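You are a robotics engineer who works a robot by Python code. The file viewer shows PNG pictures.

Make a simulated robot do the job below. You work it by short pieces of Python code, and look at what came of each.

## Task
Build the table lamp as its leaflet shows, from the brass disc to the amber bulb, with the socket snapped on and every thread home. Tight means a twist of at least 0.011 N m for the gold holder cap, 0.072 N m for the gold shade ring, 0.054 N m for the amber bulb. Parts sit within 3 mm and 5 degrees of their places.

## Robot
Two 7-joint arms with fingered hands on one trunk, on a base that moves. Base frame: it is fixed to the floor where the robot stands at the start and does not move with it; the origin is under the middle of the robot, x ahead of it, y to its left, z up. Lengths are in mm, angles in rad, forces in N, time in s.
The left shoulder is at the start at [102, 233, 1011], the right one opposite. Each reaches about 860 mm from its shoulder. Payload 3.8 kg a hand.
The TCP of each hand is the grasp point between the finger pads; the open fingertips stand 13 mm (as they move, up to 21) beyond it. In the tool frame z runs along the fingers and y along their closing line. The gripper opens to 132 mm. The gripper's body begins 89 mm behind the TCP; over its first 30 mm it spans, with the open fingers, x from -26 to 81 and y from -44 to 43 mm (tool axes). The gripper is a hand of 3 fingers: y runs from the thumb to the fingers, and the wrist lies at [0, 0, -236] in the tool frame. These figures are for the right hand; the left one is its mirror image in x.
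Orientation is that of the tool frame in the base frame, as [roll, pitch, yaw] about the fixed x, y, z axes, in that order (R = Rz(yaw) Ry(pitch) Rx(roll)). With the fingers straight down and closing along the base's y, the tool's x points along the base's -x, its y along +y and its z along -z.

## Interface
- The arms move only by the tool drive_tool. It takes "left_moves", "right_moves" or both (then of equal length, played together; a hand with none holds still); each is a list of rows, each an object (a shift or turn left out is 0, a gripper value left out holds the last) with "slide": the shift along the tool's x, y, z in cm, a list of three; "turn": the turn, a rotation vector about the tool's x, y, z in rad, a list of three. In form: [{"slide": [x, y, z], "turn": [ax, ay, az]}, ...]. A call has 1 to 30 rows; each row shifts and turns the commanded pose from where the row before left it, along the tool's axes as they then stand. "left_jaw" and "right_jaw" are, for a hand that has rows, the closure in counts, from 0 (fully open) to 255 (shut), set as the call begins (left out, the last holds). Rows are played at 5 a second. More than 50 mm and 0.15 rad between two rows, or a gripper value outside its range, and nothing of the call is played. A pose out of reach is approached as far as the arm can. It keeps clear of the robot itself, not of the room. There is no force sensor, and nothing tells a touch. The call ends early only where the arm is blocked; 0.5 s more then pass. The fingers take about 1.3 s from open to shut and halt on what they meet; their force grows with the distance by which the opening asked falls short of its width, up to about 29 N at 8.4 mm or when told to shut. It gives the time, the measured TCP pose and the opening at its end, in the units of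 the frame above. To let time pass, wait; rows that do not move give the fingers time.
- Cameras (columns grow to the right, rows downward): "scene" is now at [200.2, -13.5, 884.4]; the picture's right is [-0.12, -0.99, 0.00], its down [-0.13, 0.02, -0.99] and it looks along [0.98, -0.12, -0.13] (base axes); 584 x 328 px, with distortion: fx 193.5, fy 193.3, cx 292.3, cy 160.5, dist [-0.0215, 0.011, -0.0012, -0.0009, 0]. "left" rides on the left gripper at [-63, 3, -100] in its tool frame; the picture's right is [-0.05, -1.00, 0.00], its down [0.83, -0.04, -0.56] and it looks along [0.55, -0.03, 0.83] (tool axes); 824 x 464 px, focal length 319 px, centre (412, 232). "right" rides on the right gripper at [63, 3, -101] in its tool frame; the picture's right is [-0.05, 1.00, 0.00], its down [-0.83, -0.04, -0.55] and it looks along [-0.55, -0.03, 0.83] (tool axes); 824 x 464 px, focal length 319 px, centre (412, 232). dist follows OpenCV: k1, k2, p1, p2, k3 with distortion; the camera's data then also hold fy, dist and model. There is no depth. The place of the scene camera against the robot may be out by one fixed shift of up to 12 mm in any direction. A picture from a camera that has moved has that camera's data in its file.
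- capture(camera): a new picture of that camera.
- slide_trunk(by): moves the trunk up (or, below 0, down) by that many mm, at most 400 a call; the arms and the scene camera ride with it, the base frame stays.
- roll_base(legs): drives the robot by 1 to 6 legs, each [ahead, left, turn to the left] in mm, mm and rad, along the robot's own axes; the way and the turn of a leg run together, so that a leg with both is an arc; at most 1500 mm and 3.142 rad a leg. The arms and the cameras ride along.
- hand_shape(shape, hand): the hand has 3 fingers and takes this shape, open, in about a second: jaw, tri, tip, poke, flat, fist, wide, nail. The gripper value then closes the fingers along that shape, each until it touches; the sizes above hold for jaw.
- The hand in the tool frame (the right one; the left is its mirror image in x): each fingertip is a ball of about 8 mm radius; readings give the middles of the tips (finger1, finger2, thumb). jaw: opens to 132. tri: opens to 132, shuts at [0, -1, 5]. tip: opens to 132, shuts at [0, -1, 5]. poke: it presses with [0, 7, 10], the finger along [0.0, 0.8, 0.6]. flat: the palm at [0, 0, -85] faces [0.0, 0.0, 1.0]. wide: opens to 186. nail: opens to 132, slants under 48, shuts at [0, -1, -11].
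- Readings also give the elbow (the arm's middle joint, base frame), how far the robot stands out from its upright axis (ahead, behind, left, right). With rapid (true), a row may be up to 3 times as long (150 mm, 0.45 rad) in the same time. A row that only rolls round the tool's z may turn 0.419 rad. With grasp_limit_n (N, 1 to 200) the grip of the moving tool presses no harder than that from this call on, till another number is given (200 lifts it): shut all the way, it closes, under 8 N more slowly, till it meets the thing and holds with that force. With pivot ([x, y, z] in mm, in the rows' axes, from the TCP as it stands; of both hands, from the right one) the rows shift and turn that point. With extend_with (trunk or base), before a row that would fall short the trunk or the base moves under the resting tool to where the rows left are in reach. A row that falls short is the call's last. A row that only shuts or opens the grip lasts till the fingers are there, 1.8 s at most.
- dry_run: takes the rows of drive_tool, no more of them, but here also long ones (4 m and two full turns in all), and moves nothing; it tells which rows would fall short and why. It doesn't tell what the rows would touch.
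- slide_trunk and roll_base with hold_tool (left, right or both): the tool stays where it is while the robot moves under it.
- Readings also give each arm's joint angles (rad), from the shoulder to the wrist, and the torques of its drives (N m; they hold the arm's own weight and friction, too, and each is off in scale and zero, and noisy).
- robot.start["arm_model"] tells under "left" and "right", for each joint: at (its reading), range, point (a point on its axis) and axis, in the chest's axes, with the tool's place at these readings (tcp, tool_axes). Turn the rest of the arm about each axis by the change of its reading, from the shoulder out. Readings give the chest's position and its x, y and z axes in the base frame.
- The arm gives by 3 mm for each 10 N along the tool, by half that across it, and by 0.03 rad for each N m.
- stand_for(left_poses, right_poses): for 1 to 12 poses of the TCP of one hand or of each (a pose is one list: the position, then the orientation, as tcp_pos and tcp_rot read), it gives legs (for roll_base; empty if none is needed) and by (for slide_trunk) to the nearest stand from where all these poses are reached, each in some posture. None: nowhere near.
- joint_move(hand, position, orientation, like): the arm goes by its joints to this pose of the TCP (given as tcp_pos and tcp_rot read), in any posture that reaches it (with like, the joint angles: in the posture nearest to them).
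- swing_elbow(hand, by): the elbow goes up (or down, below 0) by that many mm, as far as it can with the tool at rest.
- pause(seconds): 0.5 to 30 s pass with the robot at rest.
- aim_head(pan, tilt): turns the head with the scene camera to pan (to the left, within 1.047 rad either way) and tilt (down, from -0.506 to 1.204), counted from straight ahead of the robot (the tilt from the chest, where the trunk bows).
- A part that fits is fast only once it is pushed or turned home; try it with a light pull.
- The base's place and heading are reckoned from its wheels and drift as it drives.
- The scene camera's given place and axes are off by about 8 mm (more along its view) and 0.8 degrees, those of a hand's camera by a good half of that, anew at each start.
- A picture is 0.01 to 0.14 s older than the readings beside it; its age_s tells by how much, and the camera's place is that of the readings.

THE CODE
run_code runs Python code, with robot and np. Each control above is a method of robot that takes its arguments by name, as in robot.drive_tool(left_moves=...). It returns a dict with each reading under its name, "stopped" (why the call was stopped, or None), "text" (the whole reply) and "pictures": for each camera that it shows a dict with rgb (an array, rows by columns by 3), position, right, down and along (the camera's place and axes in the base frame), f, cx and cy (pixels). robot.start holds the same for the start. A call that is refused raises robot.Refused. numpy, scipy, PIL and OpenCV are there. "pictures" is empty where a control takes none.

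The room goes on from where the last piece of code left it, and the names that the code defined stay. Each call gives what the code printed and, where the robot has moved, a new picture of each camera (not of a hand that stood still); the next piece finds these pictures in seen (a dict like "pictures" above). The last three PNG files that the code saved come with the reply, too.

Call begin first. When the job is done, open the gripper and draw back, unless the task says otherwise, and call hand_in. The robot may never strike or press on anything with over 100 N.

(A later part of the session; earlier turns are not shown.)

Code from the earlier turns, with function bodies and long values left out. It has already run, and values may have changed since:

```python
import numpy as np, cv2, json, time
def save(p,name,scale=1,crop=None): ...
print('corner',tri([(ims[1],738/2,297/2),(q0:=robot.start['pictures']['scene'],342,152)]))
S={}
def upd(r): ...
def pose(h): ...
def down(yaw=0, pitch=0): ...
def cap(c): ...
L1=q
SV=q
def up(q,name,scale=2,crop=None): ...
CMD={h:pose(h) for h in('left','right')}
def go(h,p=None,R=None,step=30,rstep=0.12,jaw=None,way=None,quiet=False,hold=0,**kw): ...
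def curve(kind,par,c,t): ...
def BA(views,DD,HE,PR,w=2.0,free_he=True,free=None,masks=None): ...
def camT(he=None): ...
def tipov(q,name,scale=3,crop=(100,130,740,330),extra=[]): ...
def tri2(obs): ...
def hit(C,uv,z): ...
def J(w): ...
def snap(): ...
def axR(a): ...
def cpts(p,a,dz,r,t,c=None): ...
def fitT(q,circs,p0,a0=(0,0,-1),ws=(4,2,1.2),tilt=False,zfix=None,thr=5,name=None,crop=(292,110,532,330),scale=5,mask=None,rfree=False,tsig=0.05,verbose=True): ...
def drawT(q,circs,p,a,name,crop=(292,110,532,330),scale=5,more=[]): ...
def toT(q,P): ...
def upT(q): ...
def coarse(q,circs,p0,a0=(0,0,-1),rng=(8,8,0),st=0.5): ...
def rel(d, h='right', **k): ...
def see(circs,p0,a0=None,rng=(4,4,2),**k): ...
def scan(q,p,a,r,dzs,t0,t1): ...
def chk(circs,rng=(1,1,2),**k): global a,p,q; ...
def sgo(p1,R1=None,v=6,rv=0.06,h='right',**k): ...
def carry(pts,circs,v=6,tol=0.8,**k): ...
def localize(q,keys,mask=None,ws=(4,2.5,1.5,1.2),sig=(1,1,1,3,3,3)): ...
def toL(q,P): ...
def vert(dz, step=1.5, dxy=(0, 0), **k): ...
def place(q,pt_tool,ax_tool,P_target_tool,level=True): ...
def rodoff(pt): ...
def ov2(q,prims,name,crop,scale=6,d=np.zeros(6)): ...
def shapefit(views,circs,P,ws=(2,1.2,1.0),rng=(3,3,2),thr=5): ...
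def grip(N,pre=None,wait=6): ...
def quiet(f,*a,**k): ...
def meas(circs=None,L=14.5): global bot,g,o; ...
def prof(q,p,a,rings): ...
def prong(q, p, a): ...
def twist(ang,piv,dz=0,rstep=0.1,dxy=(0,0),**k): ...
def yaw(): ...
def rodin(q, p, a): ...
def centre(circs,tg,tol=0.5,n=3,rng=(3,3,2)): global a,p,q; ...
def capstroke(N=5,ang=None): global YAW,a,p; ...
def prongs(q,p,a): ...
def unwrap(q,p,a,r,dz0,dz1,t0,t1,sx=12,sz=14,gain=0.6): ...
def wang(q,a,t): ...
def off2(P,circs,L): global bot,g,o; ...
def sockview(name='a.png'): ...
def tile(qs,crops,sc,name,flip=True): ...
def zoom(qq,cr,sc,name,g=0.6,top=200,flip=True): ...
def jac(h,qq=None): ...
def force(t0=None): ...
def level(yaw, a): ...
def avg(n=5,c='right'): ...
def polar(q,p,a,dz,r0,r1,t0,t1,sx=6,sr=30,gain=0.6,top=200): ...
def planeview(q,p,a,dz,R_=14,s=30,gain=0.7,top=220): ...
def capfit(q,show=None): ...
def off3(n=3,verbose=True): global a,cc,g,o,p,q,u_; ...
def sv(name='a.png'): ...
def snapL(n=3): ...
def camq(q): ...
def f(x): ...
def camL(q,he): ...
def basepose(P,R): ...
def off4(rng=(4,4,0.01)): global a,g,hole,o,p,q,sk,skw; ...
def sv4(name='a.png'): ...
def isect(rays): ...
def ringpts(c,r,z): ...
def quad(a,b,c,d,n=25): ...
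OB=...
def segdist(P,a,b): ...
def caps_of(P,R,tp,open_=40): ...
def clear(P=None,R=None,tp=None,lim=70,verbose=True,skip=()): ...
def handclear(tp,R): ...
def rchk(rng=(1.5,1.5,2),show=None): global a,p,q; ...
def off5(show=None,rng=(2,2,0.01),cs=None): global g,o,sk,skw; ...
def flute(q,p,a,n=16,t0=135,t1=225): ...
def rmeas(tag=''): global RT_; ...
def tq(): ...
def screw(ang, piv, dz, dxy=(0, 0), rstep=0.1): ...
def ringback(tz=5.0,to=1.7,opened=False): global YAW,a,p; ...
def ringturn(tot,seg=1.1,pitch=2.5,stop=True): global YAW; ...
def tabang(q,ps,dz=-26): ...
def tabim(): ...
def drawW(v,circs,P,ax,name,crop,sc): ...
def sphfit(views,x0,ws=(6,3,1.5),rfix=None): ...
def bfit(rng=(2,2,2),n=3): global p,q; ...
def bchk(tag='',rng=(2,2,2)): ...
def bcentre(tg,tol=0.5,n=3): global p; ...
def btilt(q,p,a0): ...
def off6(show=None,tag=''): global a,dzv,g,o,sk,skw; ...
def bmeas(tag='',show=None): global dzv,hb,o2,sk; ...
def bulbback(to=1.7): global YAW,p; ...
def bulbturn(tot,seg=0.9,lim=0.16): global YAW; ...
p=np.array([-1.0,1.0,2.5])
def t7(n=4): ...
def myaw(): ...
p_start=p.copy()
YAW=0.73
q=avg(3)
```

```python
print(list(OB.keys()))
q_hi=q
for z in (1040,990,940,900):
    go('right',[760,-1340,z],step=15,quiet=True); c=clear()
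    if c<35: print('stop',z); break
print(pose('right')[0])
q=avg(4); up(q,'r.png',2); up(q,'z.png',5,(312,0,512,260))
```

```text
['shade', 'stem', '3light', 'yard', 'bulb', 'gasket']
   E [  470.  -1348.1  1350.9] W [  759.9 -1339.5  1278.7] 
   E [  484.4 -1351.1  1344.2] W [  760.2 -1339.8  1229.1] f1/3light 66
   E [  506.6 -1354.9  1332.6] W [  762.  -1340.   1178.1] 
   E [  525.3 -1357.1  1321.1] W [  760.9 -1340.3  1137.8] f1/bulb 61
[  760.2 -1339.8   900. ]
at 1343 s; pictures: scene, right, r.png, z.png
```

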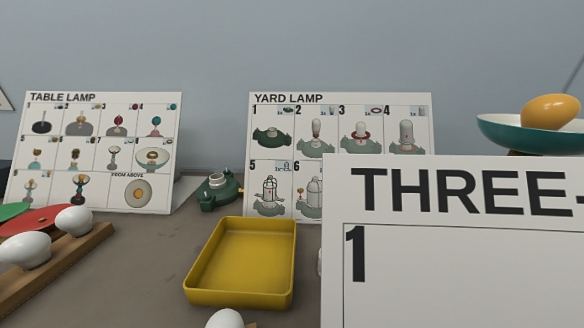

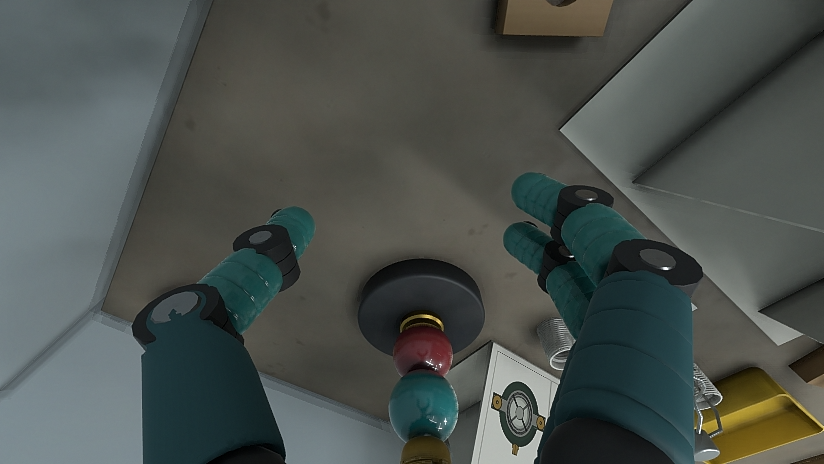

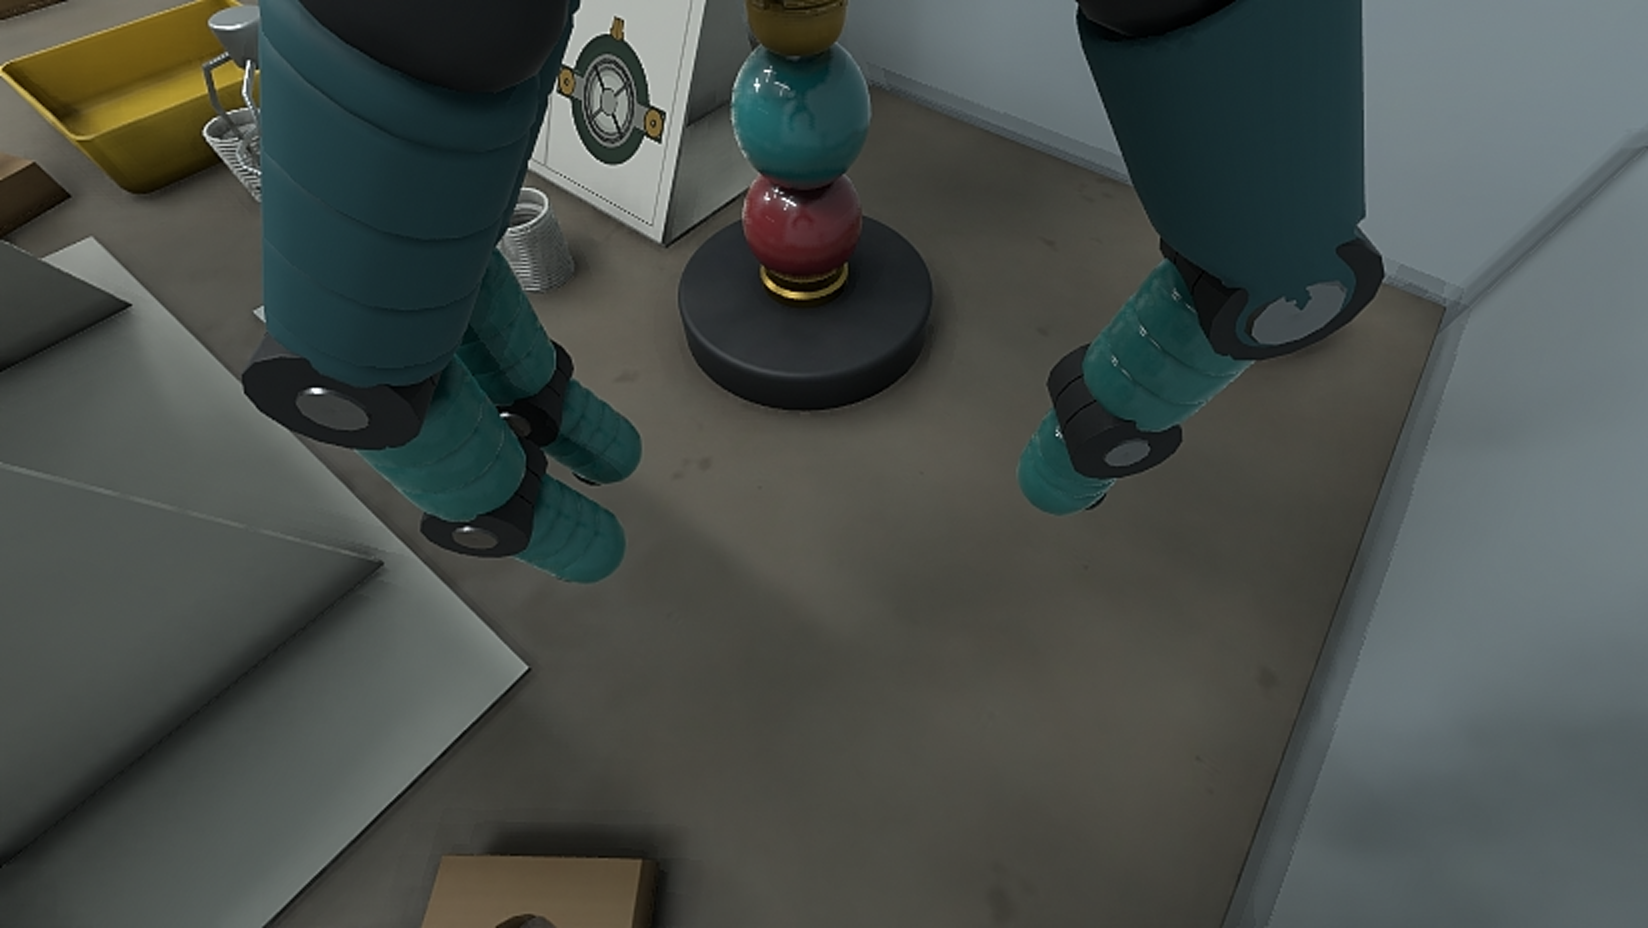

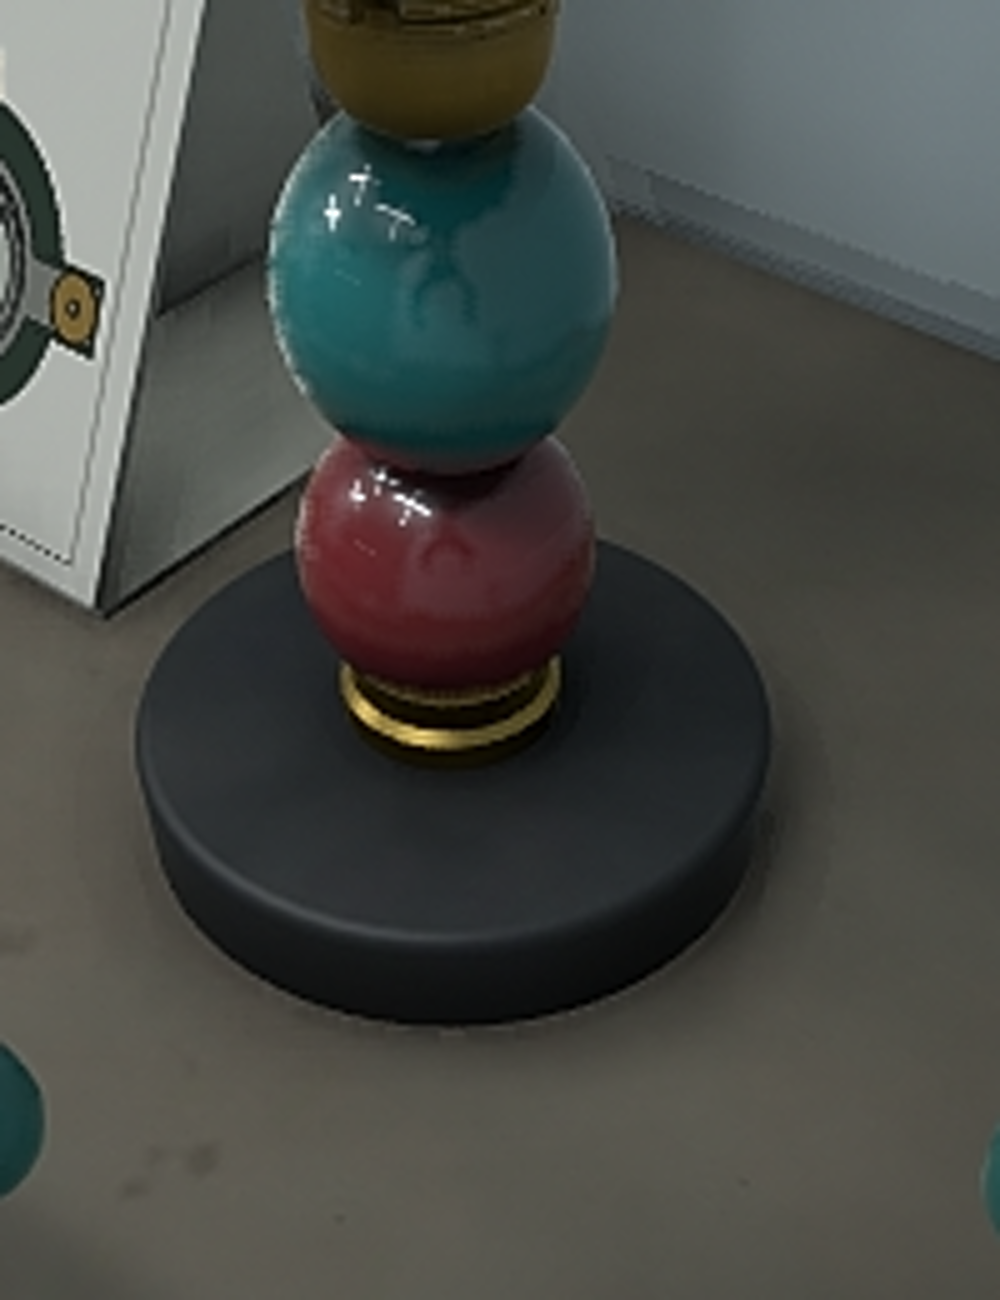

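```python
go('right',[760,-1340,942],step=10,quiet=True,hold=1); clear()
q=avg(5)
im=q['rgb'][::-1,::-1].astype(float); im=np.clip(255*(im/255)**0.7,0,255).astype(np.uint8)
save(im,'z.png',9,(345,0,465,110))
go('right',[760,-1340,1030],step=15,quiet=True,hold=1); clear()
q2=avg(5); up(q2,'r.png',4,(262,0,562,290))
```

```text
E [  505.6 -1354.1  1334.2] W [  761.1 -1340.3  1179.4] 
   E [  473.  -1347.4  1351.7] W [  760.1 -1339.6  1269. ]
at 1346 s; pictures: scene, right, z.png, r.png
```

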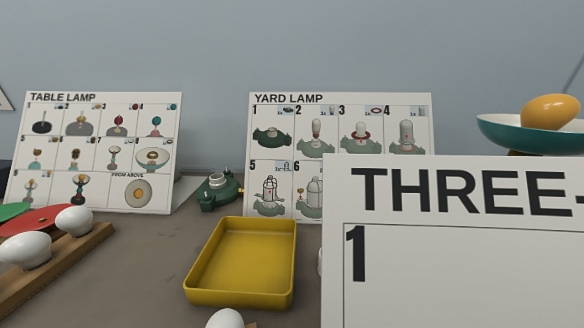

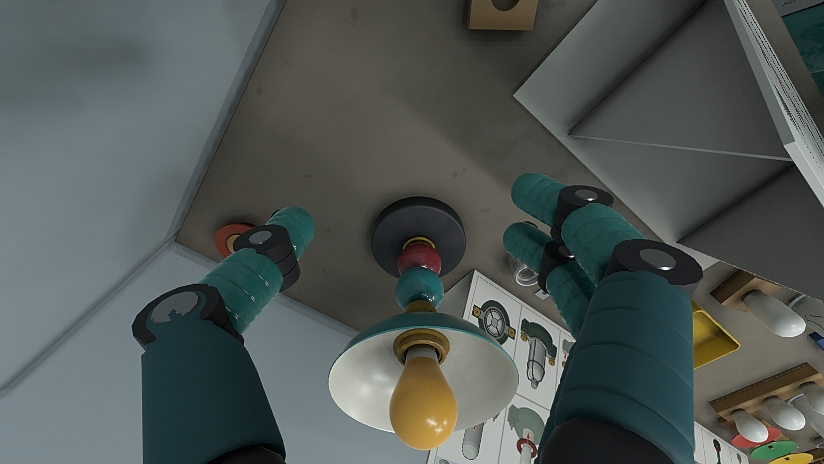

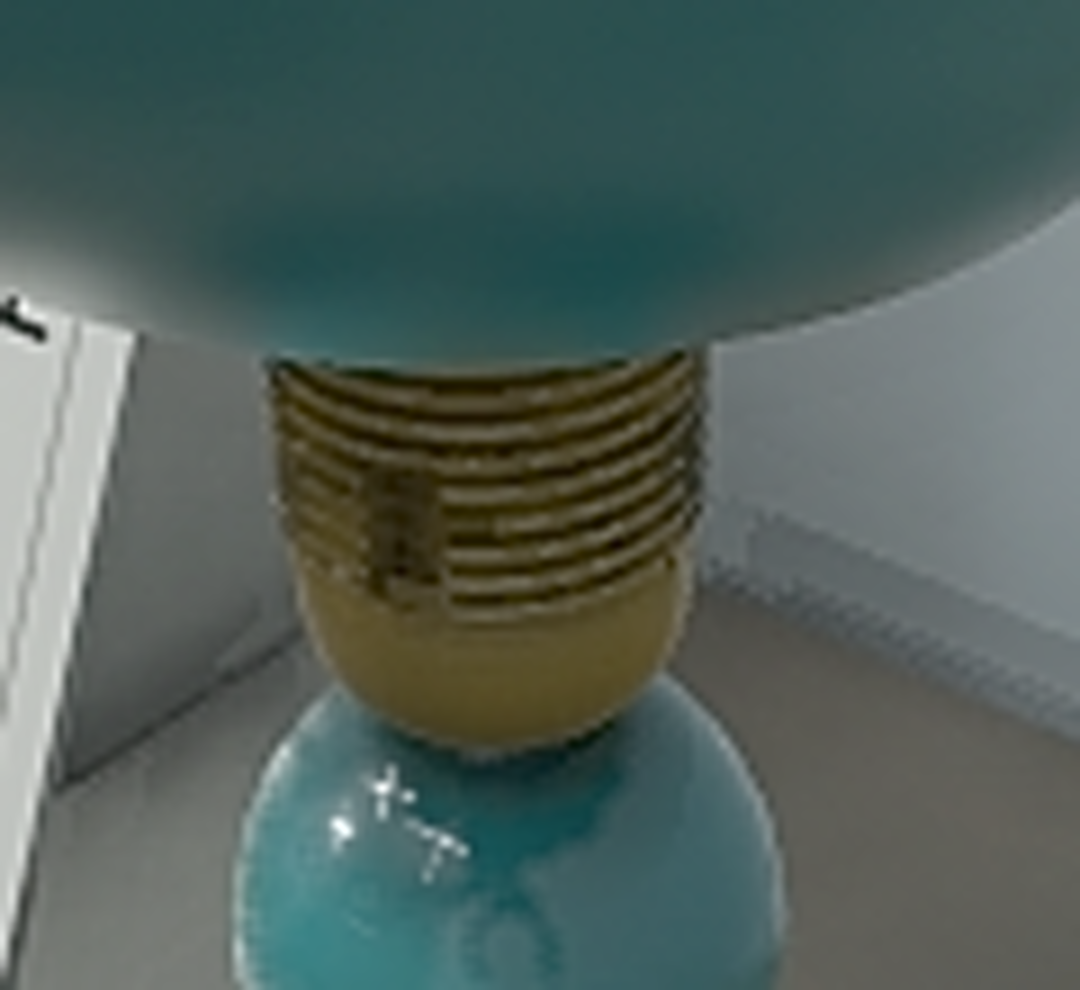

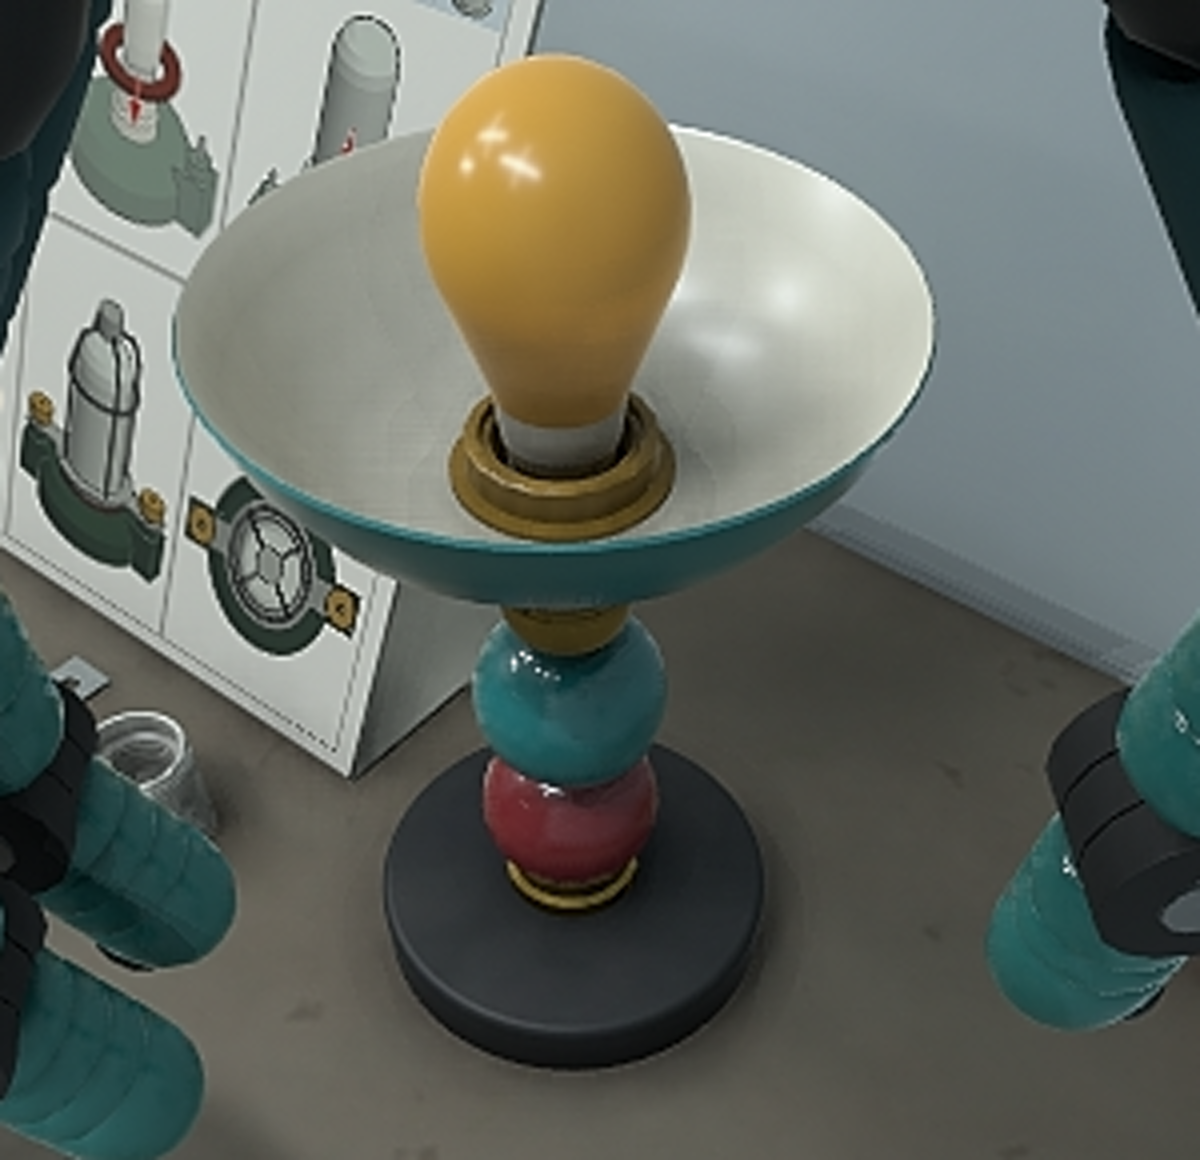

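```python
go('right',[760,-1340,1110],step=20,quiet=True); clear()
L=[]
for k,v in list(globals().items()):
    if isinstance(v,dict) and 'rgb' in v and 'position' in v: L.append((k,v['rgb'].shape[1],np.round(v['position']).tolist(),np.round(v['along'],2).tolist()))
for l in L: print(l)
import glob,os
print([(f,os.path.getsize(f)) for f in glob.glob('*.png')])
ql=cap('left'); save(ql['rgb'],'l.png',2); print(pose('left'))
```

```text
E [  460.6 -1342.7  1359.6] W [  759.4 -1339.5  1350.8] 
('q', 824, [714.0, -1378.0, 1042.0], [0.43, 0.35, -0.83])
('q0', 584, [200.0, -14.0, 884.0], [0.98, -0.12, -0.13])
('A1', 584, [129.0, 178.0, 1048.0], [0.53, 0.73, -0.44])
('A2', 584, [600.0, -166.0, 1054.0], [0.73, 0.56, -0.39])
('V1', 824, [618.0, -1146.0, 1299.0], [0.55, -0.02, -0.83])
('L1', 824, [751.0, -279.0, 1049.0], [0.86, -0.03, -0.51])
('L2', 824, [806.0, -169.0, 1027.0], [0.86, -0.03, -0.51])
('L3', 824, [806.0, -397.0, 1030.0], [0.86, -0.03, -0.51])
('SV', 824, [462.0, -368.0, 1143.0], [0.03, -0.86, -0.51])
('ql', 824, [794.0, -729.0, 1077.0], [0.03, -1.0, 0.02])
('qr', 824, [605.0, -984.0, 1271.0], [0.61, 0.2, -0.77])
('d1', 824, [745.0, -1325.0, 939.0], [-0.03, -0.55, -0.83])
('d2', 824, [749.0, -1323.0, 885.0], [-0.03, -0.55, -0.83])
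('d3', 824, [789.0, -1345.0, 932.0], [-0.55, 0.02, -0.83])
('d4', 824, [789.0, -1341.0, 876.0], [-0.55, 0.02, -0.83])
('qb', 824, [881.0, -1352.0, 889.0], [-0.03, -0.55, -0.83])
('k1', 824, [819.0, -1217.0, 971.0], [-0.49, -0.26, -0.83])
('k2', 824, [744.0, -1187.0, 971.0], [0.16, -0.53, -0.83])
('k3', 824, [737.0, -1189.0, 928.0], [0.15, -0.53, -0.83])
('cq', 824, [887.0, -1147.0, 1047.0], [0.13, -0.54, -0.83])
('s1', 824, [862.0, -1131.0, 1054.0], [-0.56, 0.02, -0.83])
('s2', 824, [851.0, -1116.0, 993.0], [-0.56, 0.02, -0.83])
('s3', 824, [890.0, -1111.0, 926.0], [-0.78, 0.02, -0.63])
('s4', 824, [812.0, -1116.0, 964.0], [-0.56, 0.02, -0.83])
('U1', 824, [794.0, -729.0, 1077.0], [0.03, -1.0, 0.02])
('Z1', 824, [808.0, -1088.0, 904.0], [-0.52, -0.2, -0.83])
('Z2', 824, [812.0, -1117.0, 903.0], [-0.55, 0.04, -0.83])
('V6', 824, [743.0, -1260.0, 978.0], [0.6, 0.19, -0.77])
('H1', 824, [804.0, -510.0, 1069.0], [-0.57, -0.43, -0.7])
('W1', 824, [749.0, -487.0, 1010.0], [0.06, -0.55, -0.83])
('W2', 824, [748.0, -489.0, 950.0], [0.06, -0.55, -0.83])
('G1', 824, [968.0, -1283.0, 919.0], [0.65, 0.18, -0.74])
('G2', 824, [974.0, -1279.0, 886.0], [0.65, 0.18, -0.74])
('B1', 824, [674.0, -1402.0, 1090.0], [0.23, 0.51, -0.83])
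('PRE', 824, [613.0, -1386.0, 941.0], [0.23, 0.51, -0.83])
('BQ0', 824, [612.0, -1387.0, 978.0], [0.23, 0.51, -0.83])
('sc', 584, [986.0, -27.0, 1053.0], [0.49, 0.78, -0.39])
('q_before', 824, [946.0, -1162.0, 1108.0], [-0.37, -0.41, -0.83])
('q_hi', 824, [711.0, -1377.0, 1199.0], [0.43, 0.35, -0.83])
('q2', 824, [712.0, -1378.0, 1132.0], [0.43, 0.35, -0.83])
[('s0.png', 672238), ('r.png', 918546), ('a.png', 552505), ('c.png', 351272), ('s.png', 929894), ('s2.png', 595675), ('s1.png', 636516), ('z.png', 457151), ('m.png', 490978), ('b.png', 281950)]
(array([ 535.4, -394.8, 1081.2]), array([[-0. , -1. ,  0. ],
       [-0.9, -0. , -0.4],
       [ 0.4, -0. , -0.9]]))
at 1347 s; pictures: scene, right, l.png
```

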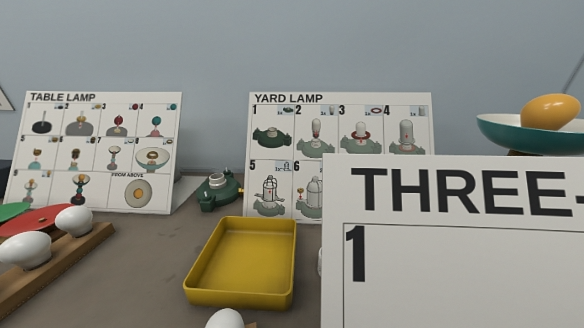

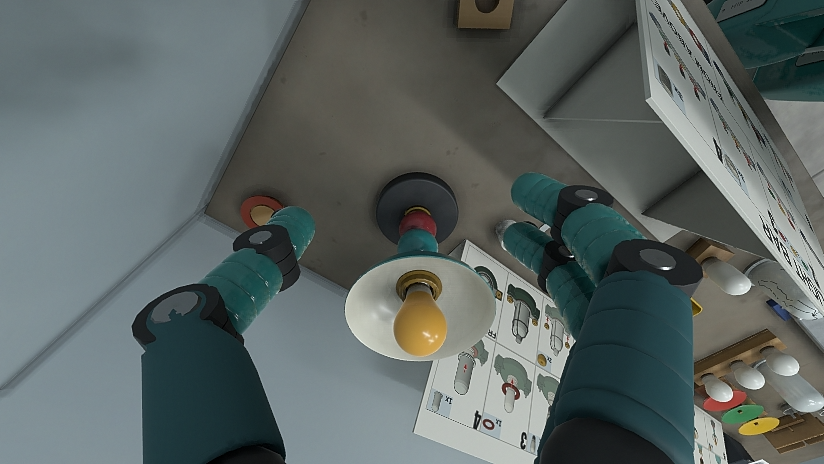

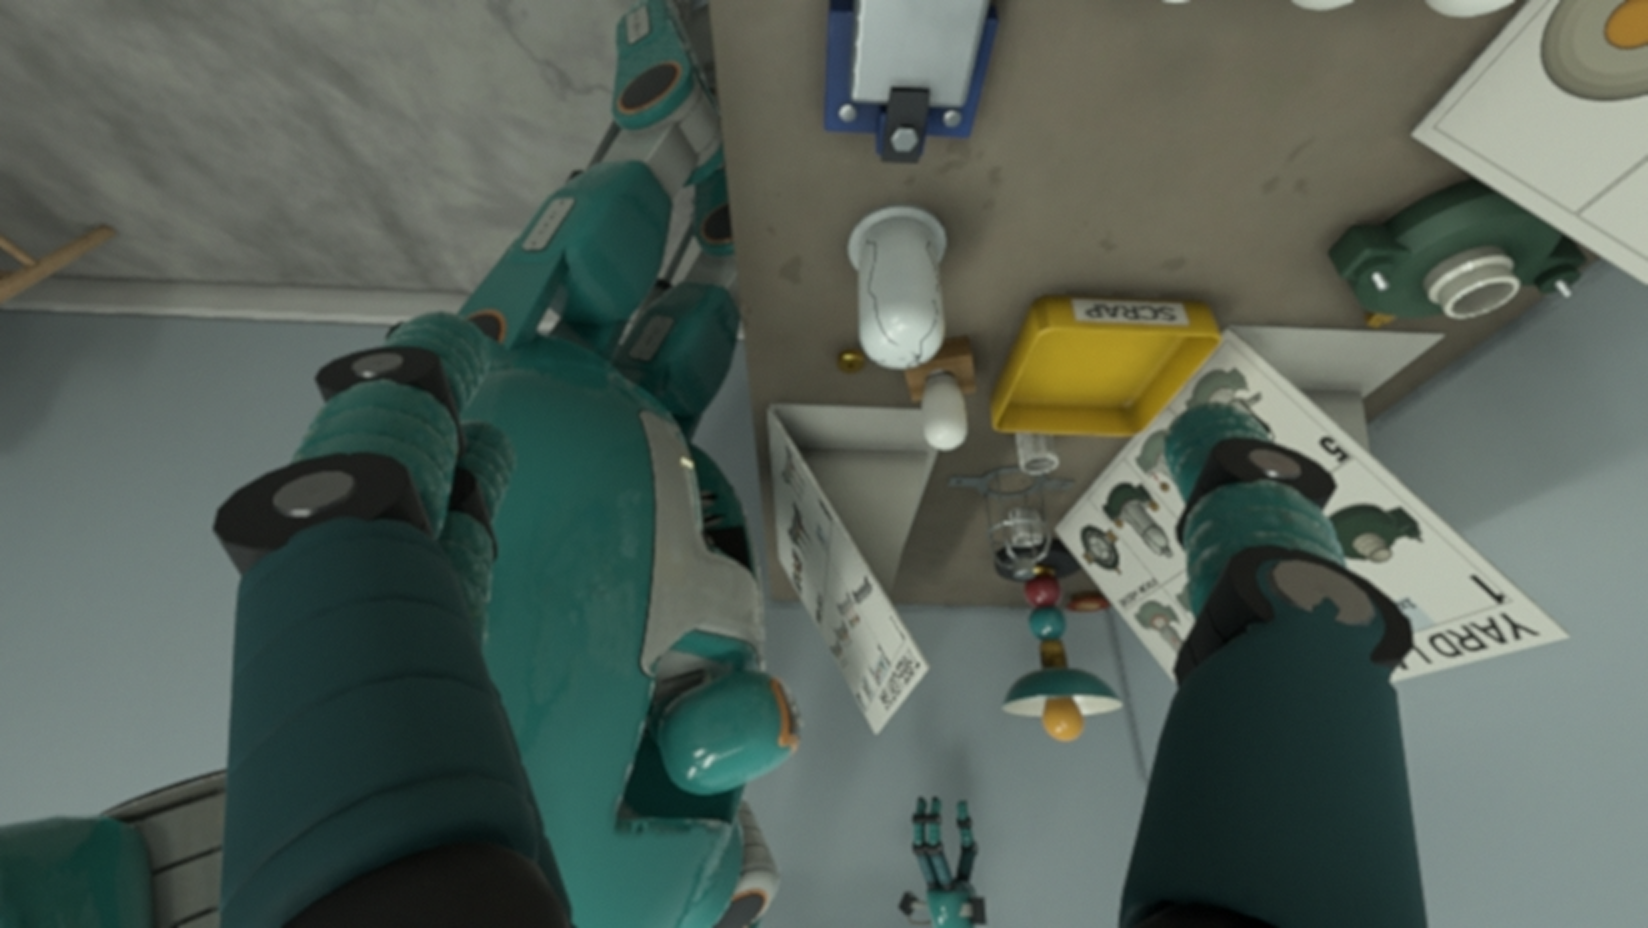

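```python
from PIL import Image
def big(a,s): return Image.fromarray(a).resize((int(a.shape[1]*s),int(a.shape[0]*s)),Image.BICUBIC)
big(L1['rgb'][::-1,::-1].copy(),2).save('a.png')
W=Image.new('RGB',(1752,984+928))
W.paste(big(q0['rgb'],3),(0,0)); W.paste(big(SV['rgb'],2),(0,984)); W.save('b.png')
```

```text
at 1347 s; pictures: a.png, b.png
```

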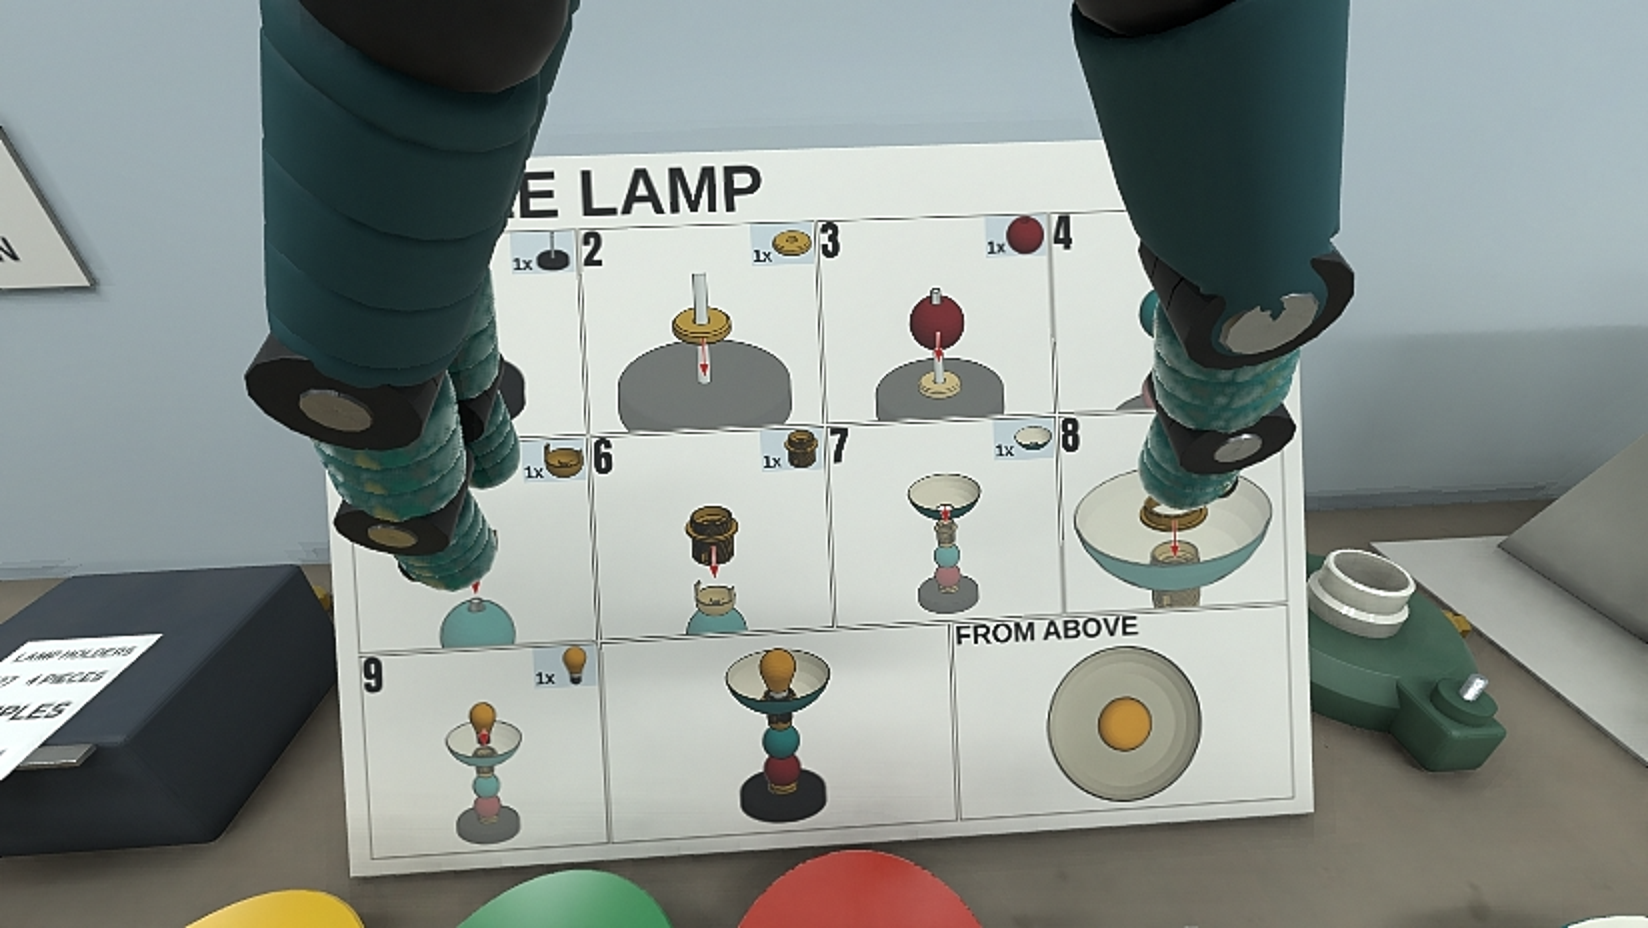

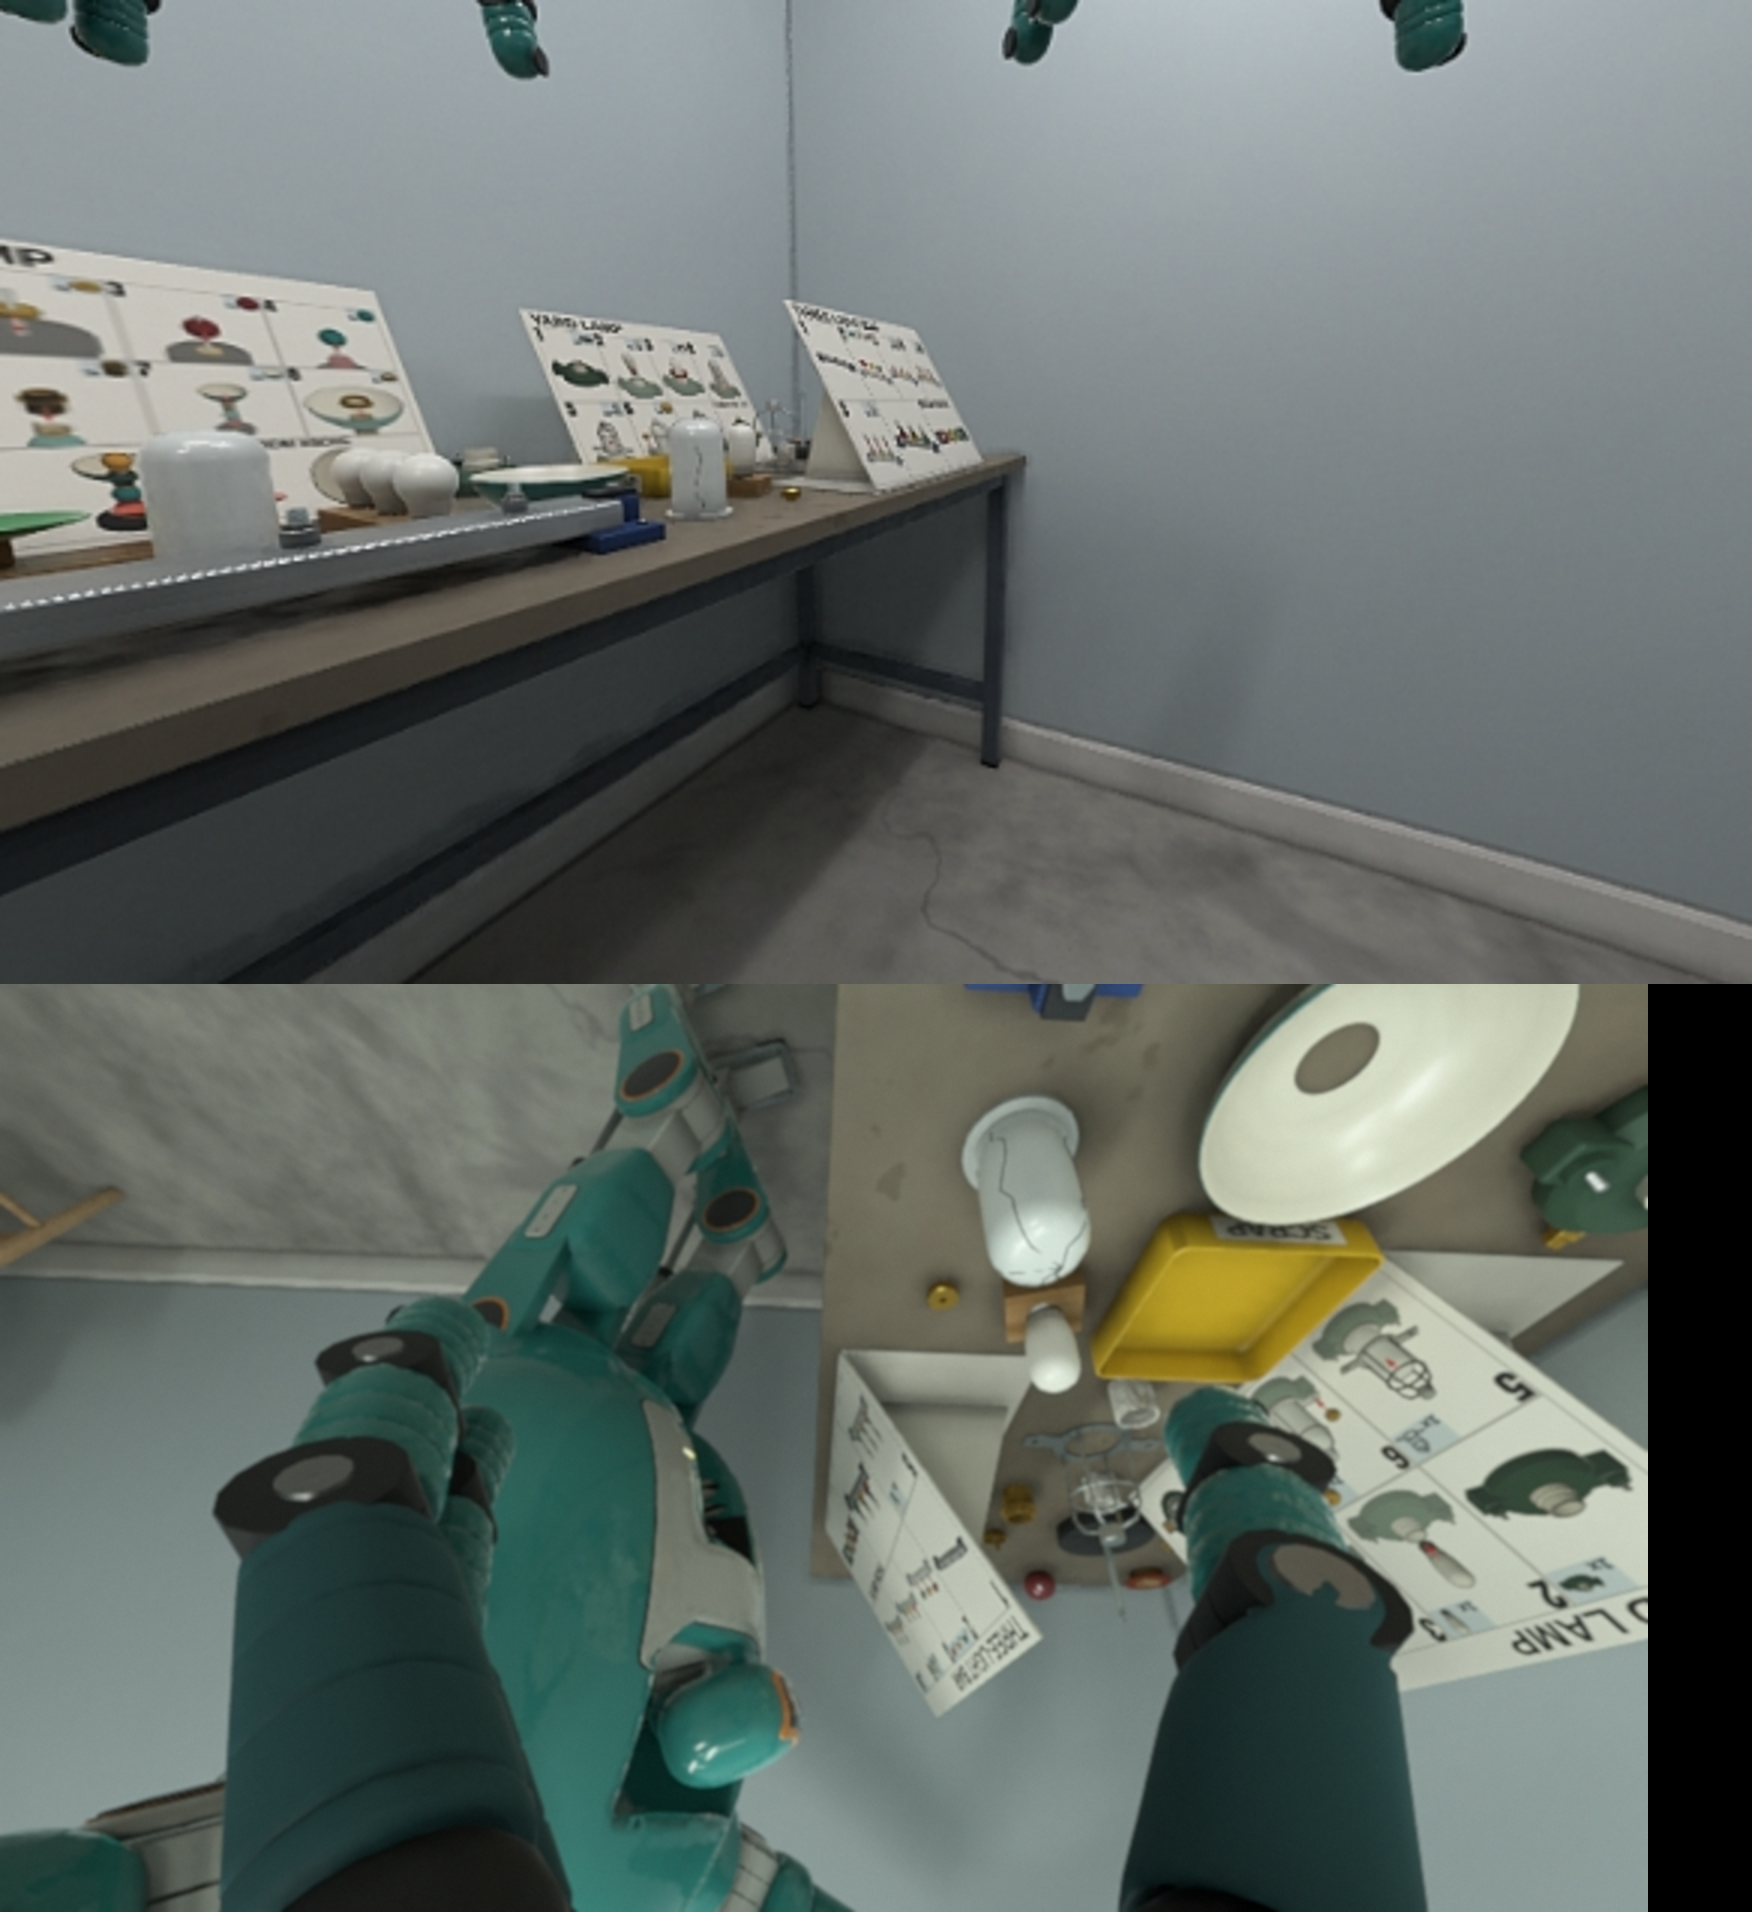

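```python
go('right',jaw=0,grasp_limit_n=200,quiet=True,hold=3); clear()
upd(robot.pause(seconds=3))
q=avg(3); up(q,'r.png',2)
print(S['right_grip_width'],S['left_grip_width'],pose('right')[0],pose('left')[0])
```

```text
E [  460.7 -1342.7  1359.6] W [  759.5 -1339.7  1350.4] 
131.4 132.0 [  759.5 -1339.3  1112.9] [ 535.4 -394.8 1081.3]
at 1352 s; pictures: scene, right, r.png
```

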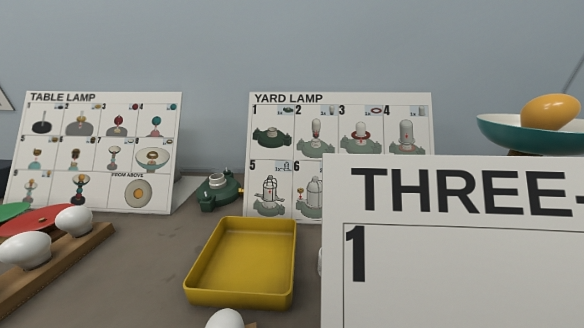

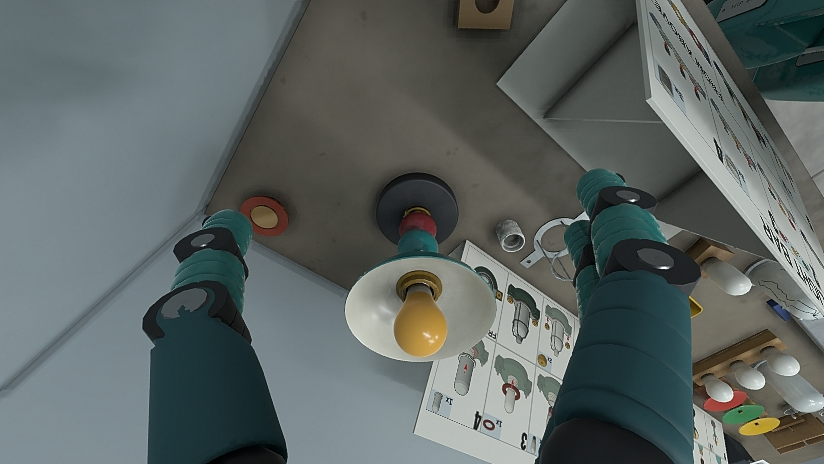

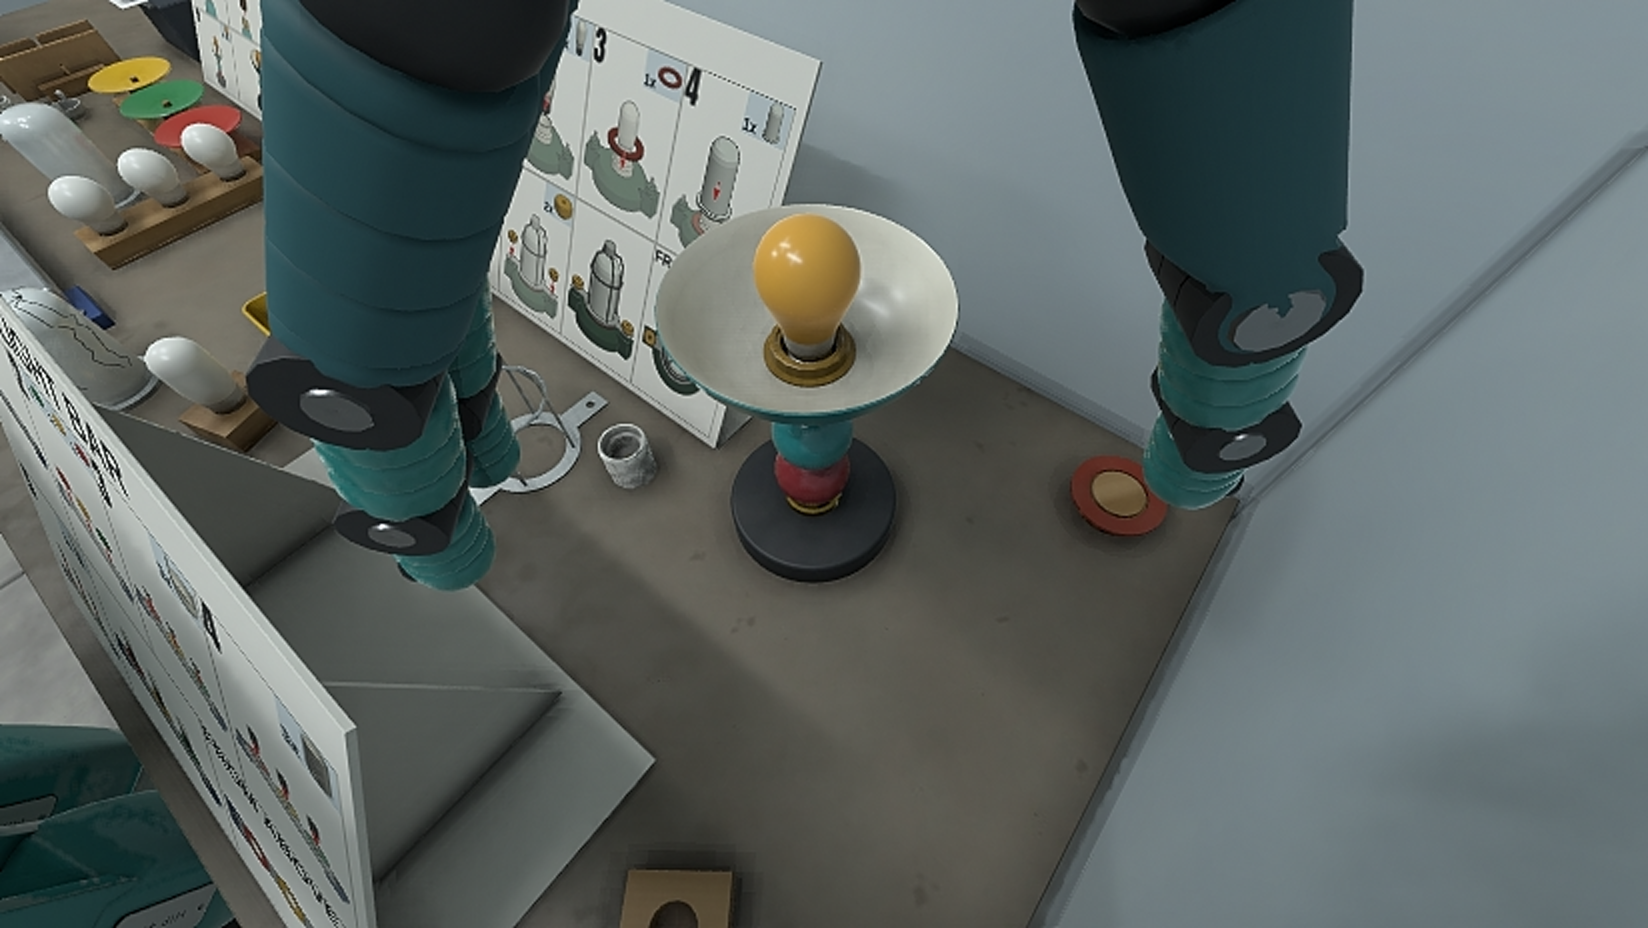

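Request:
hand_in()

```text
Handed in.
```

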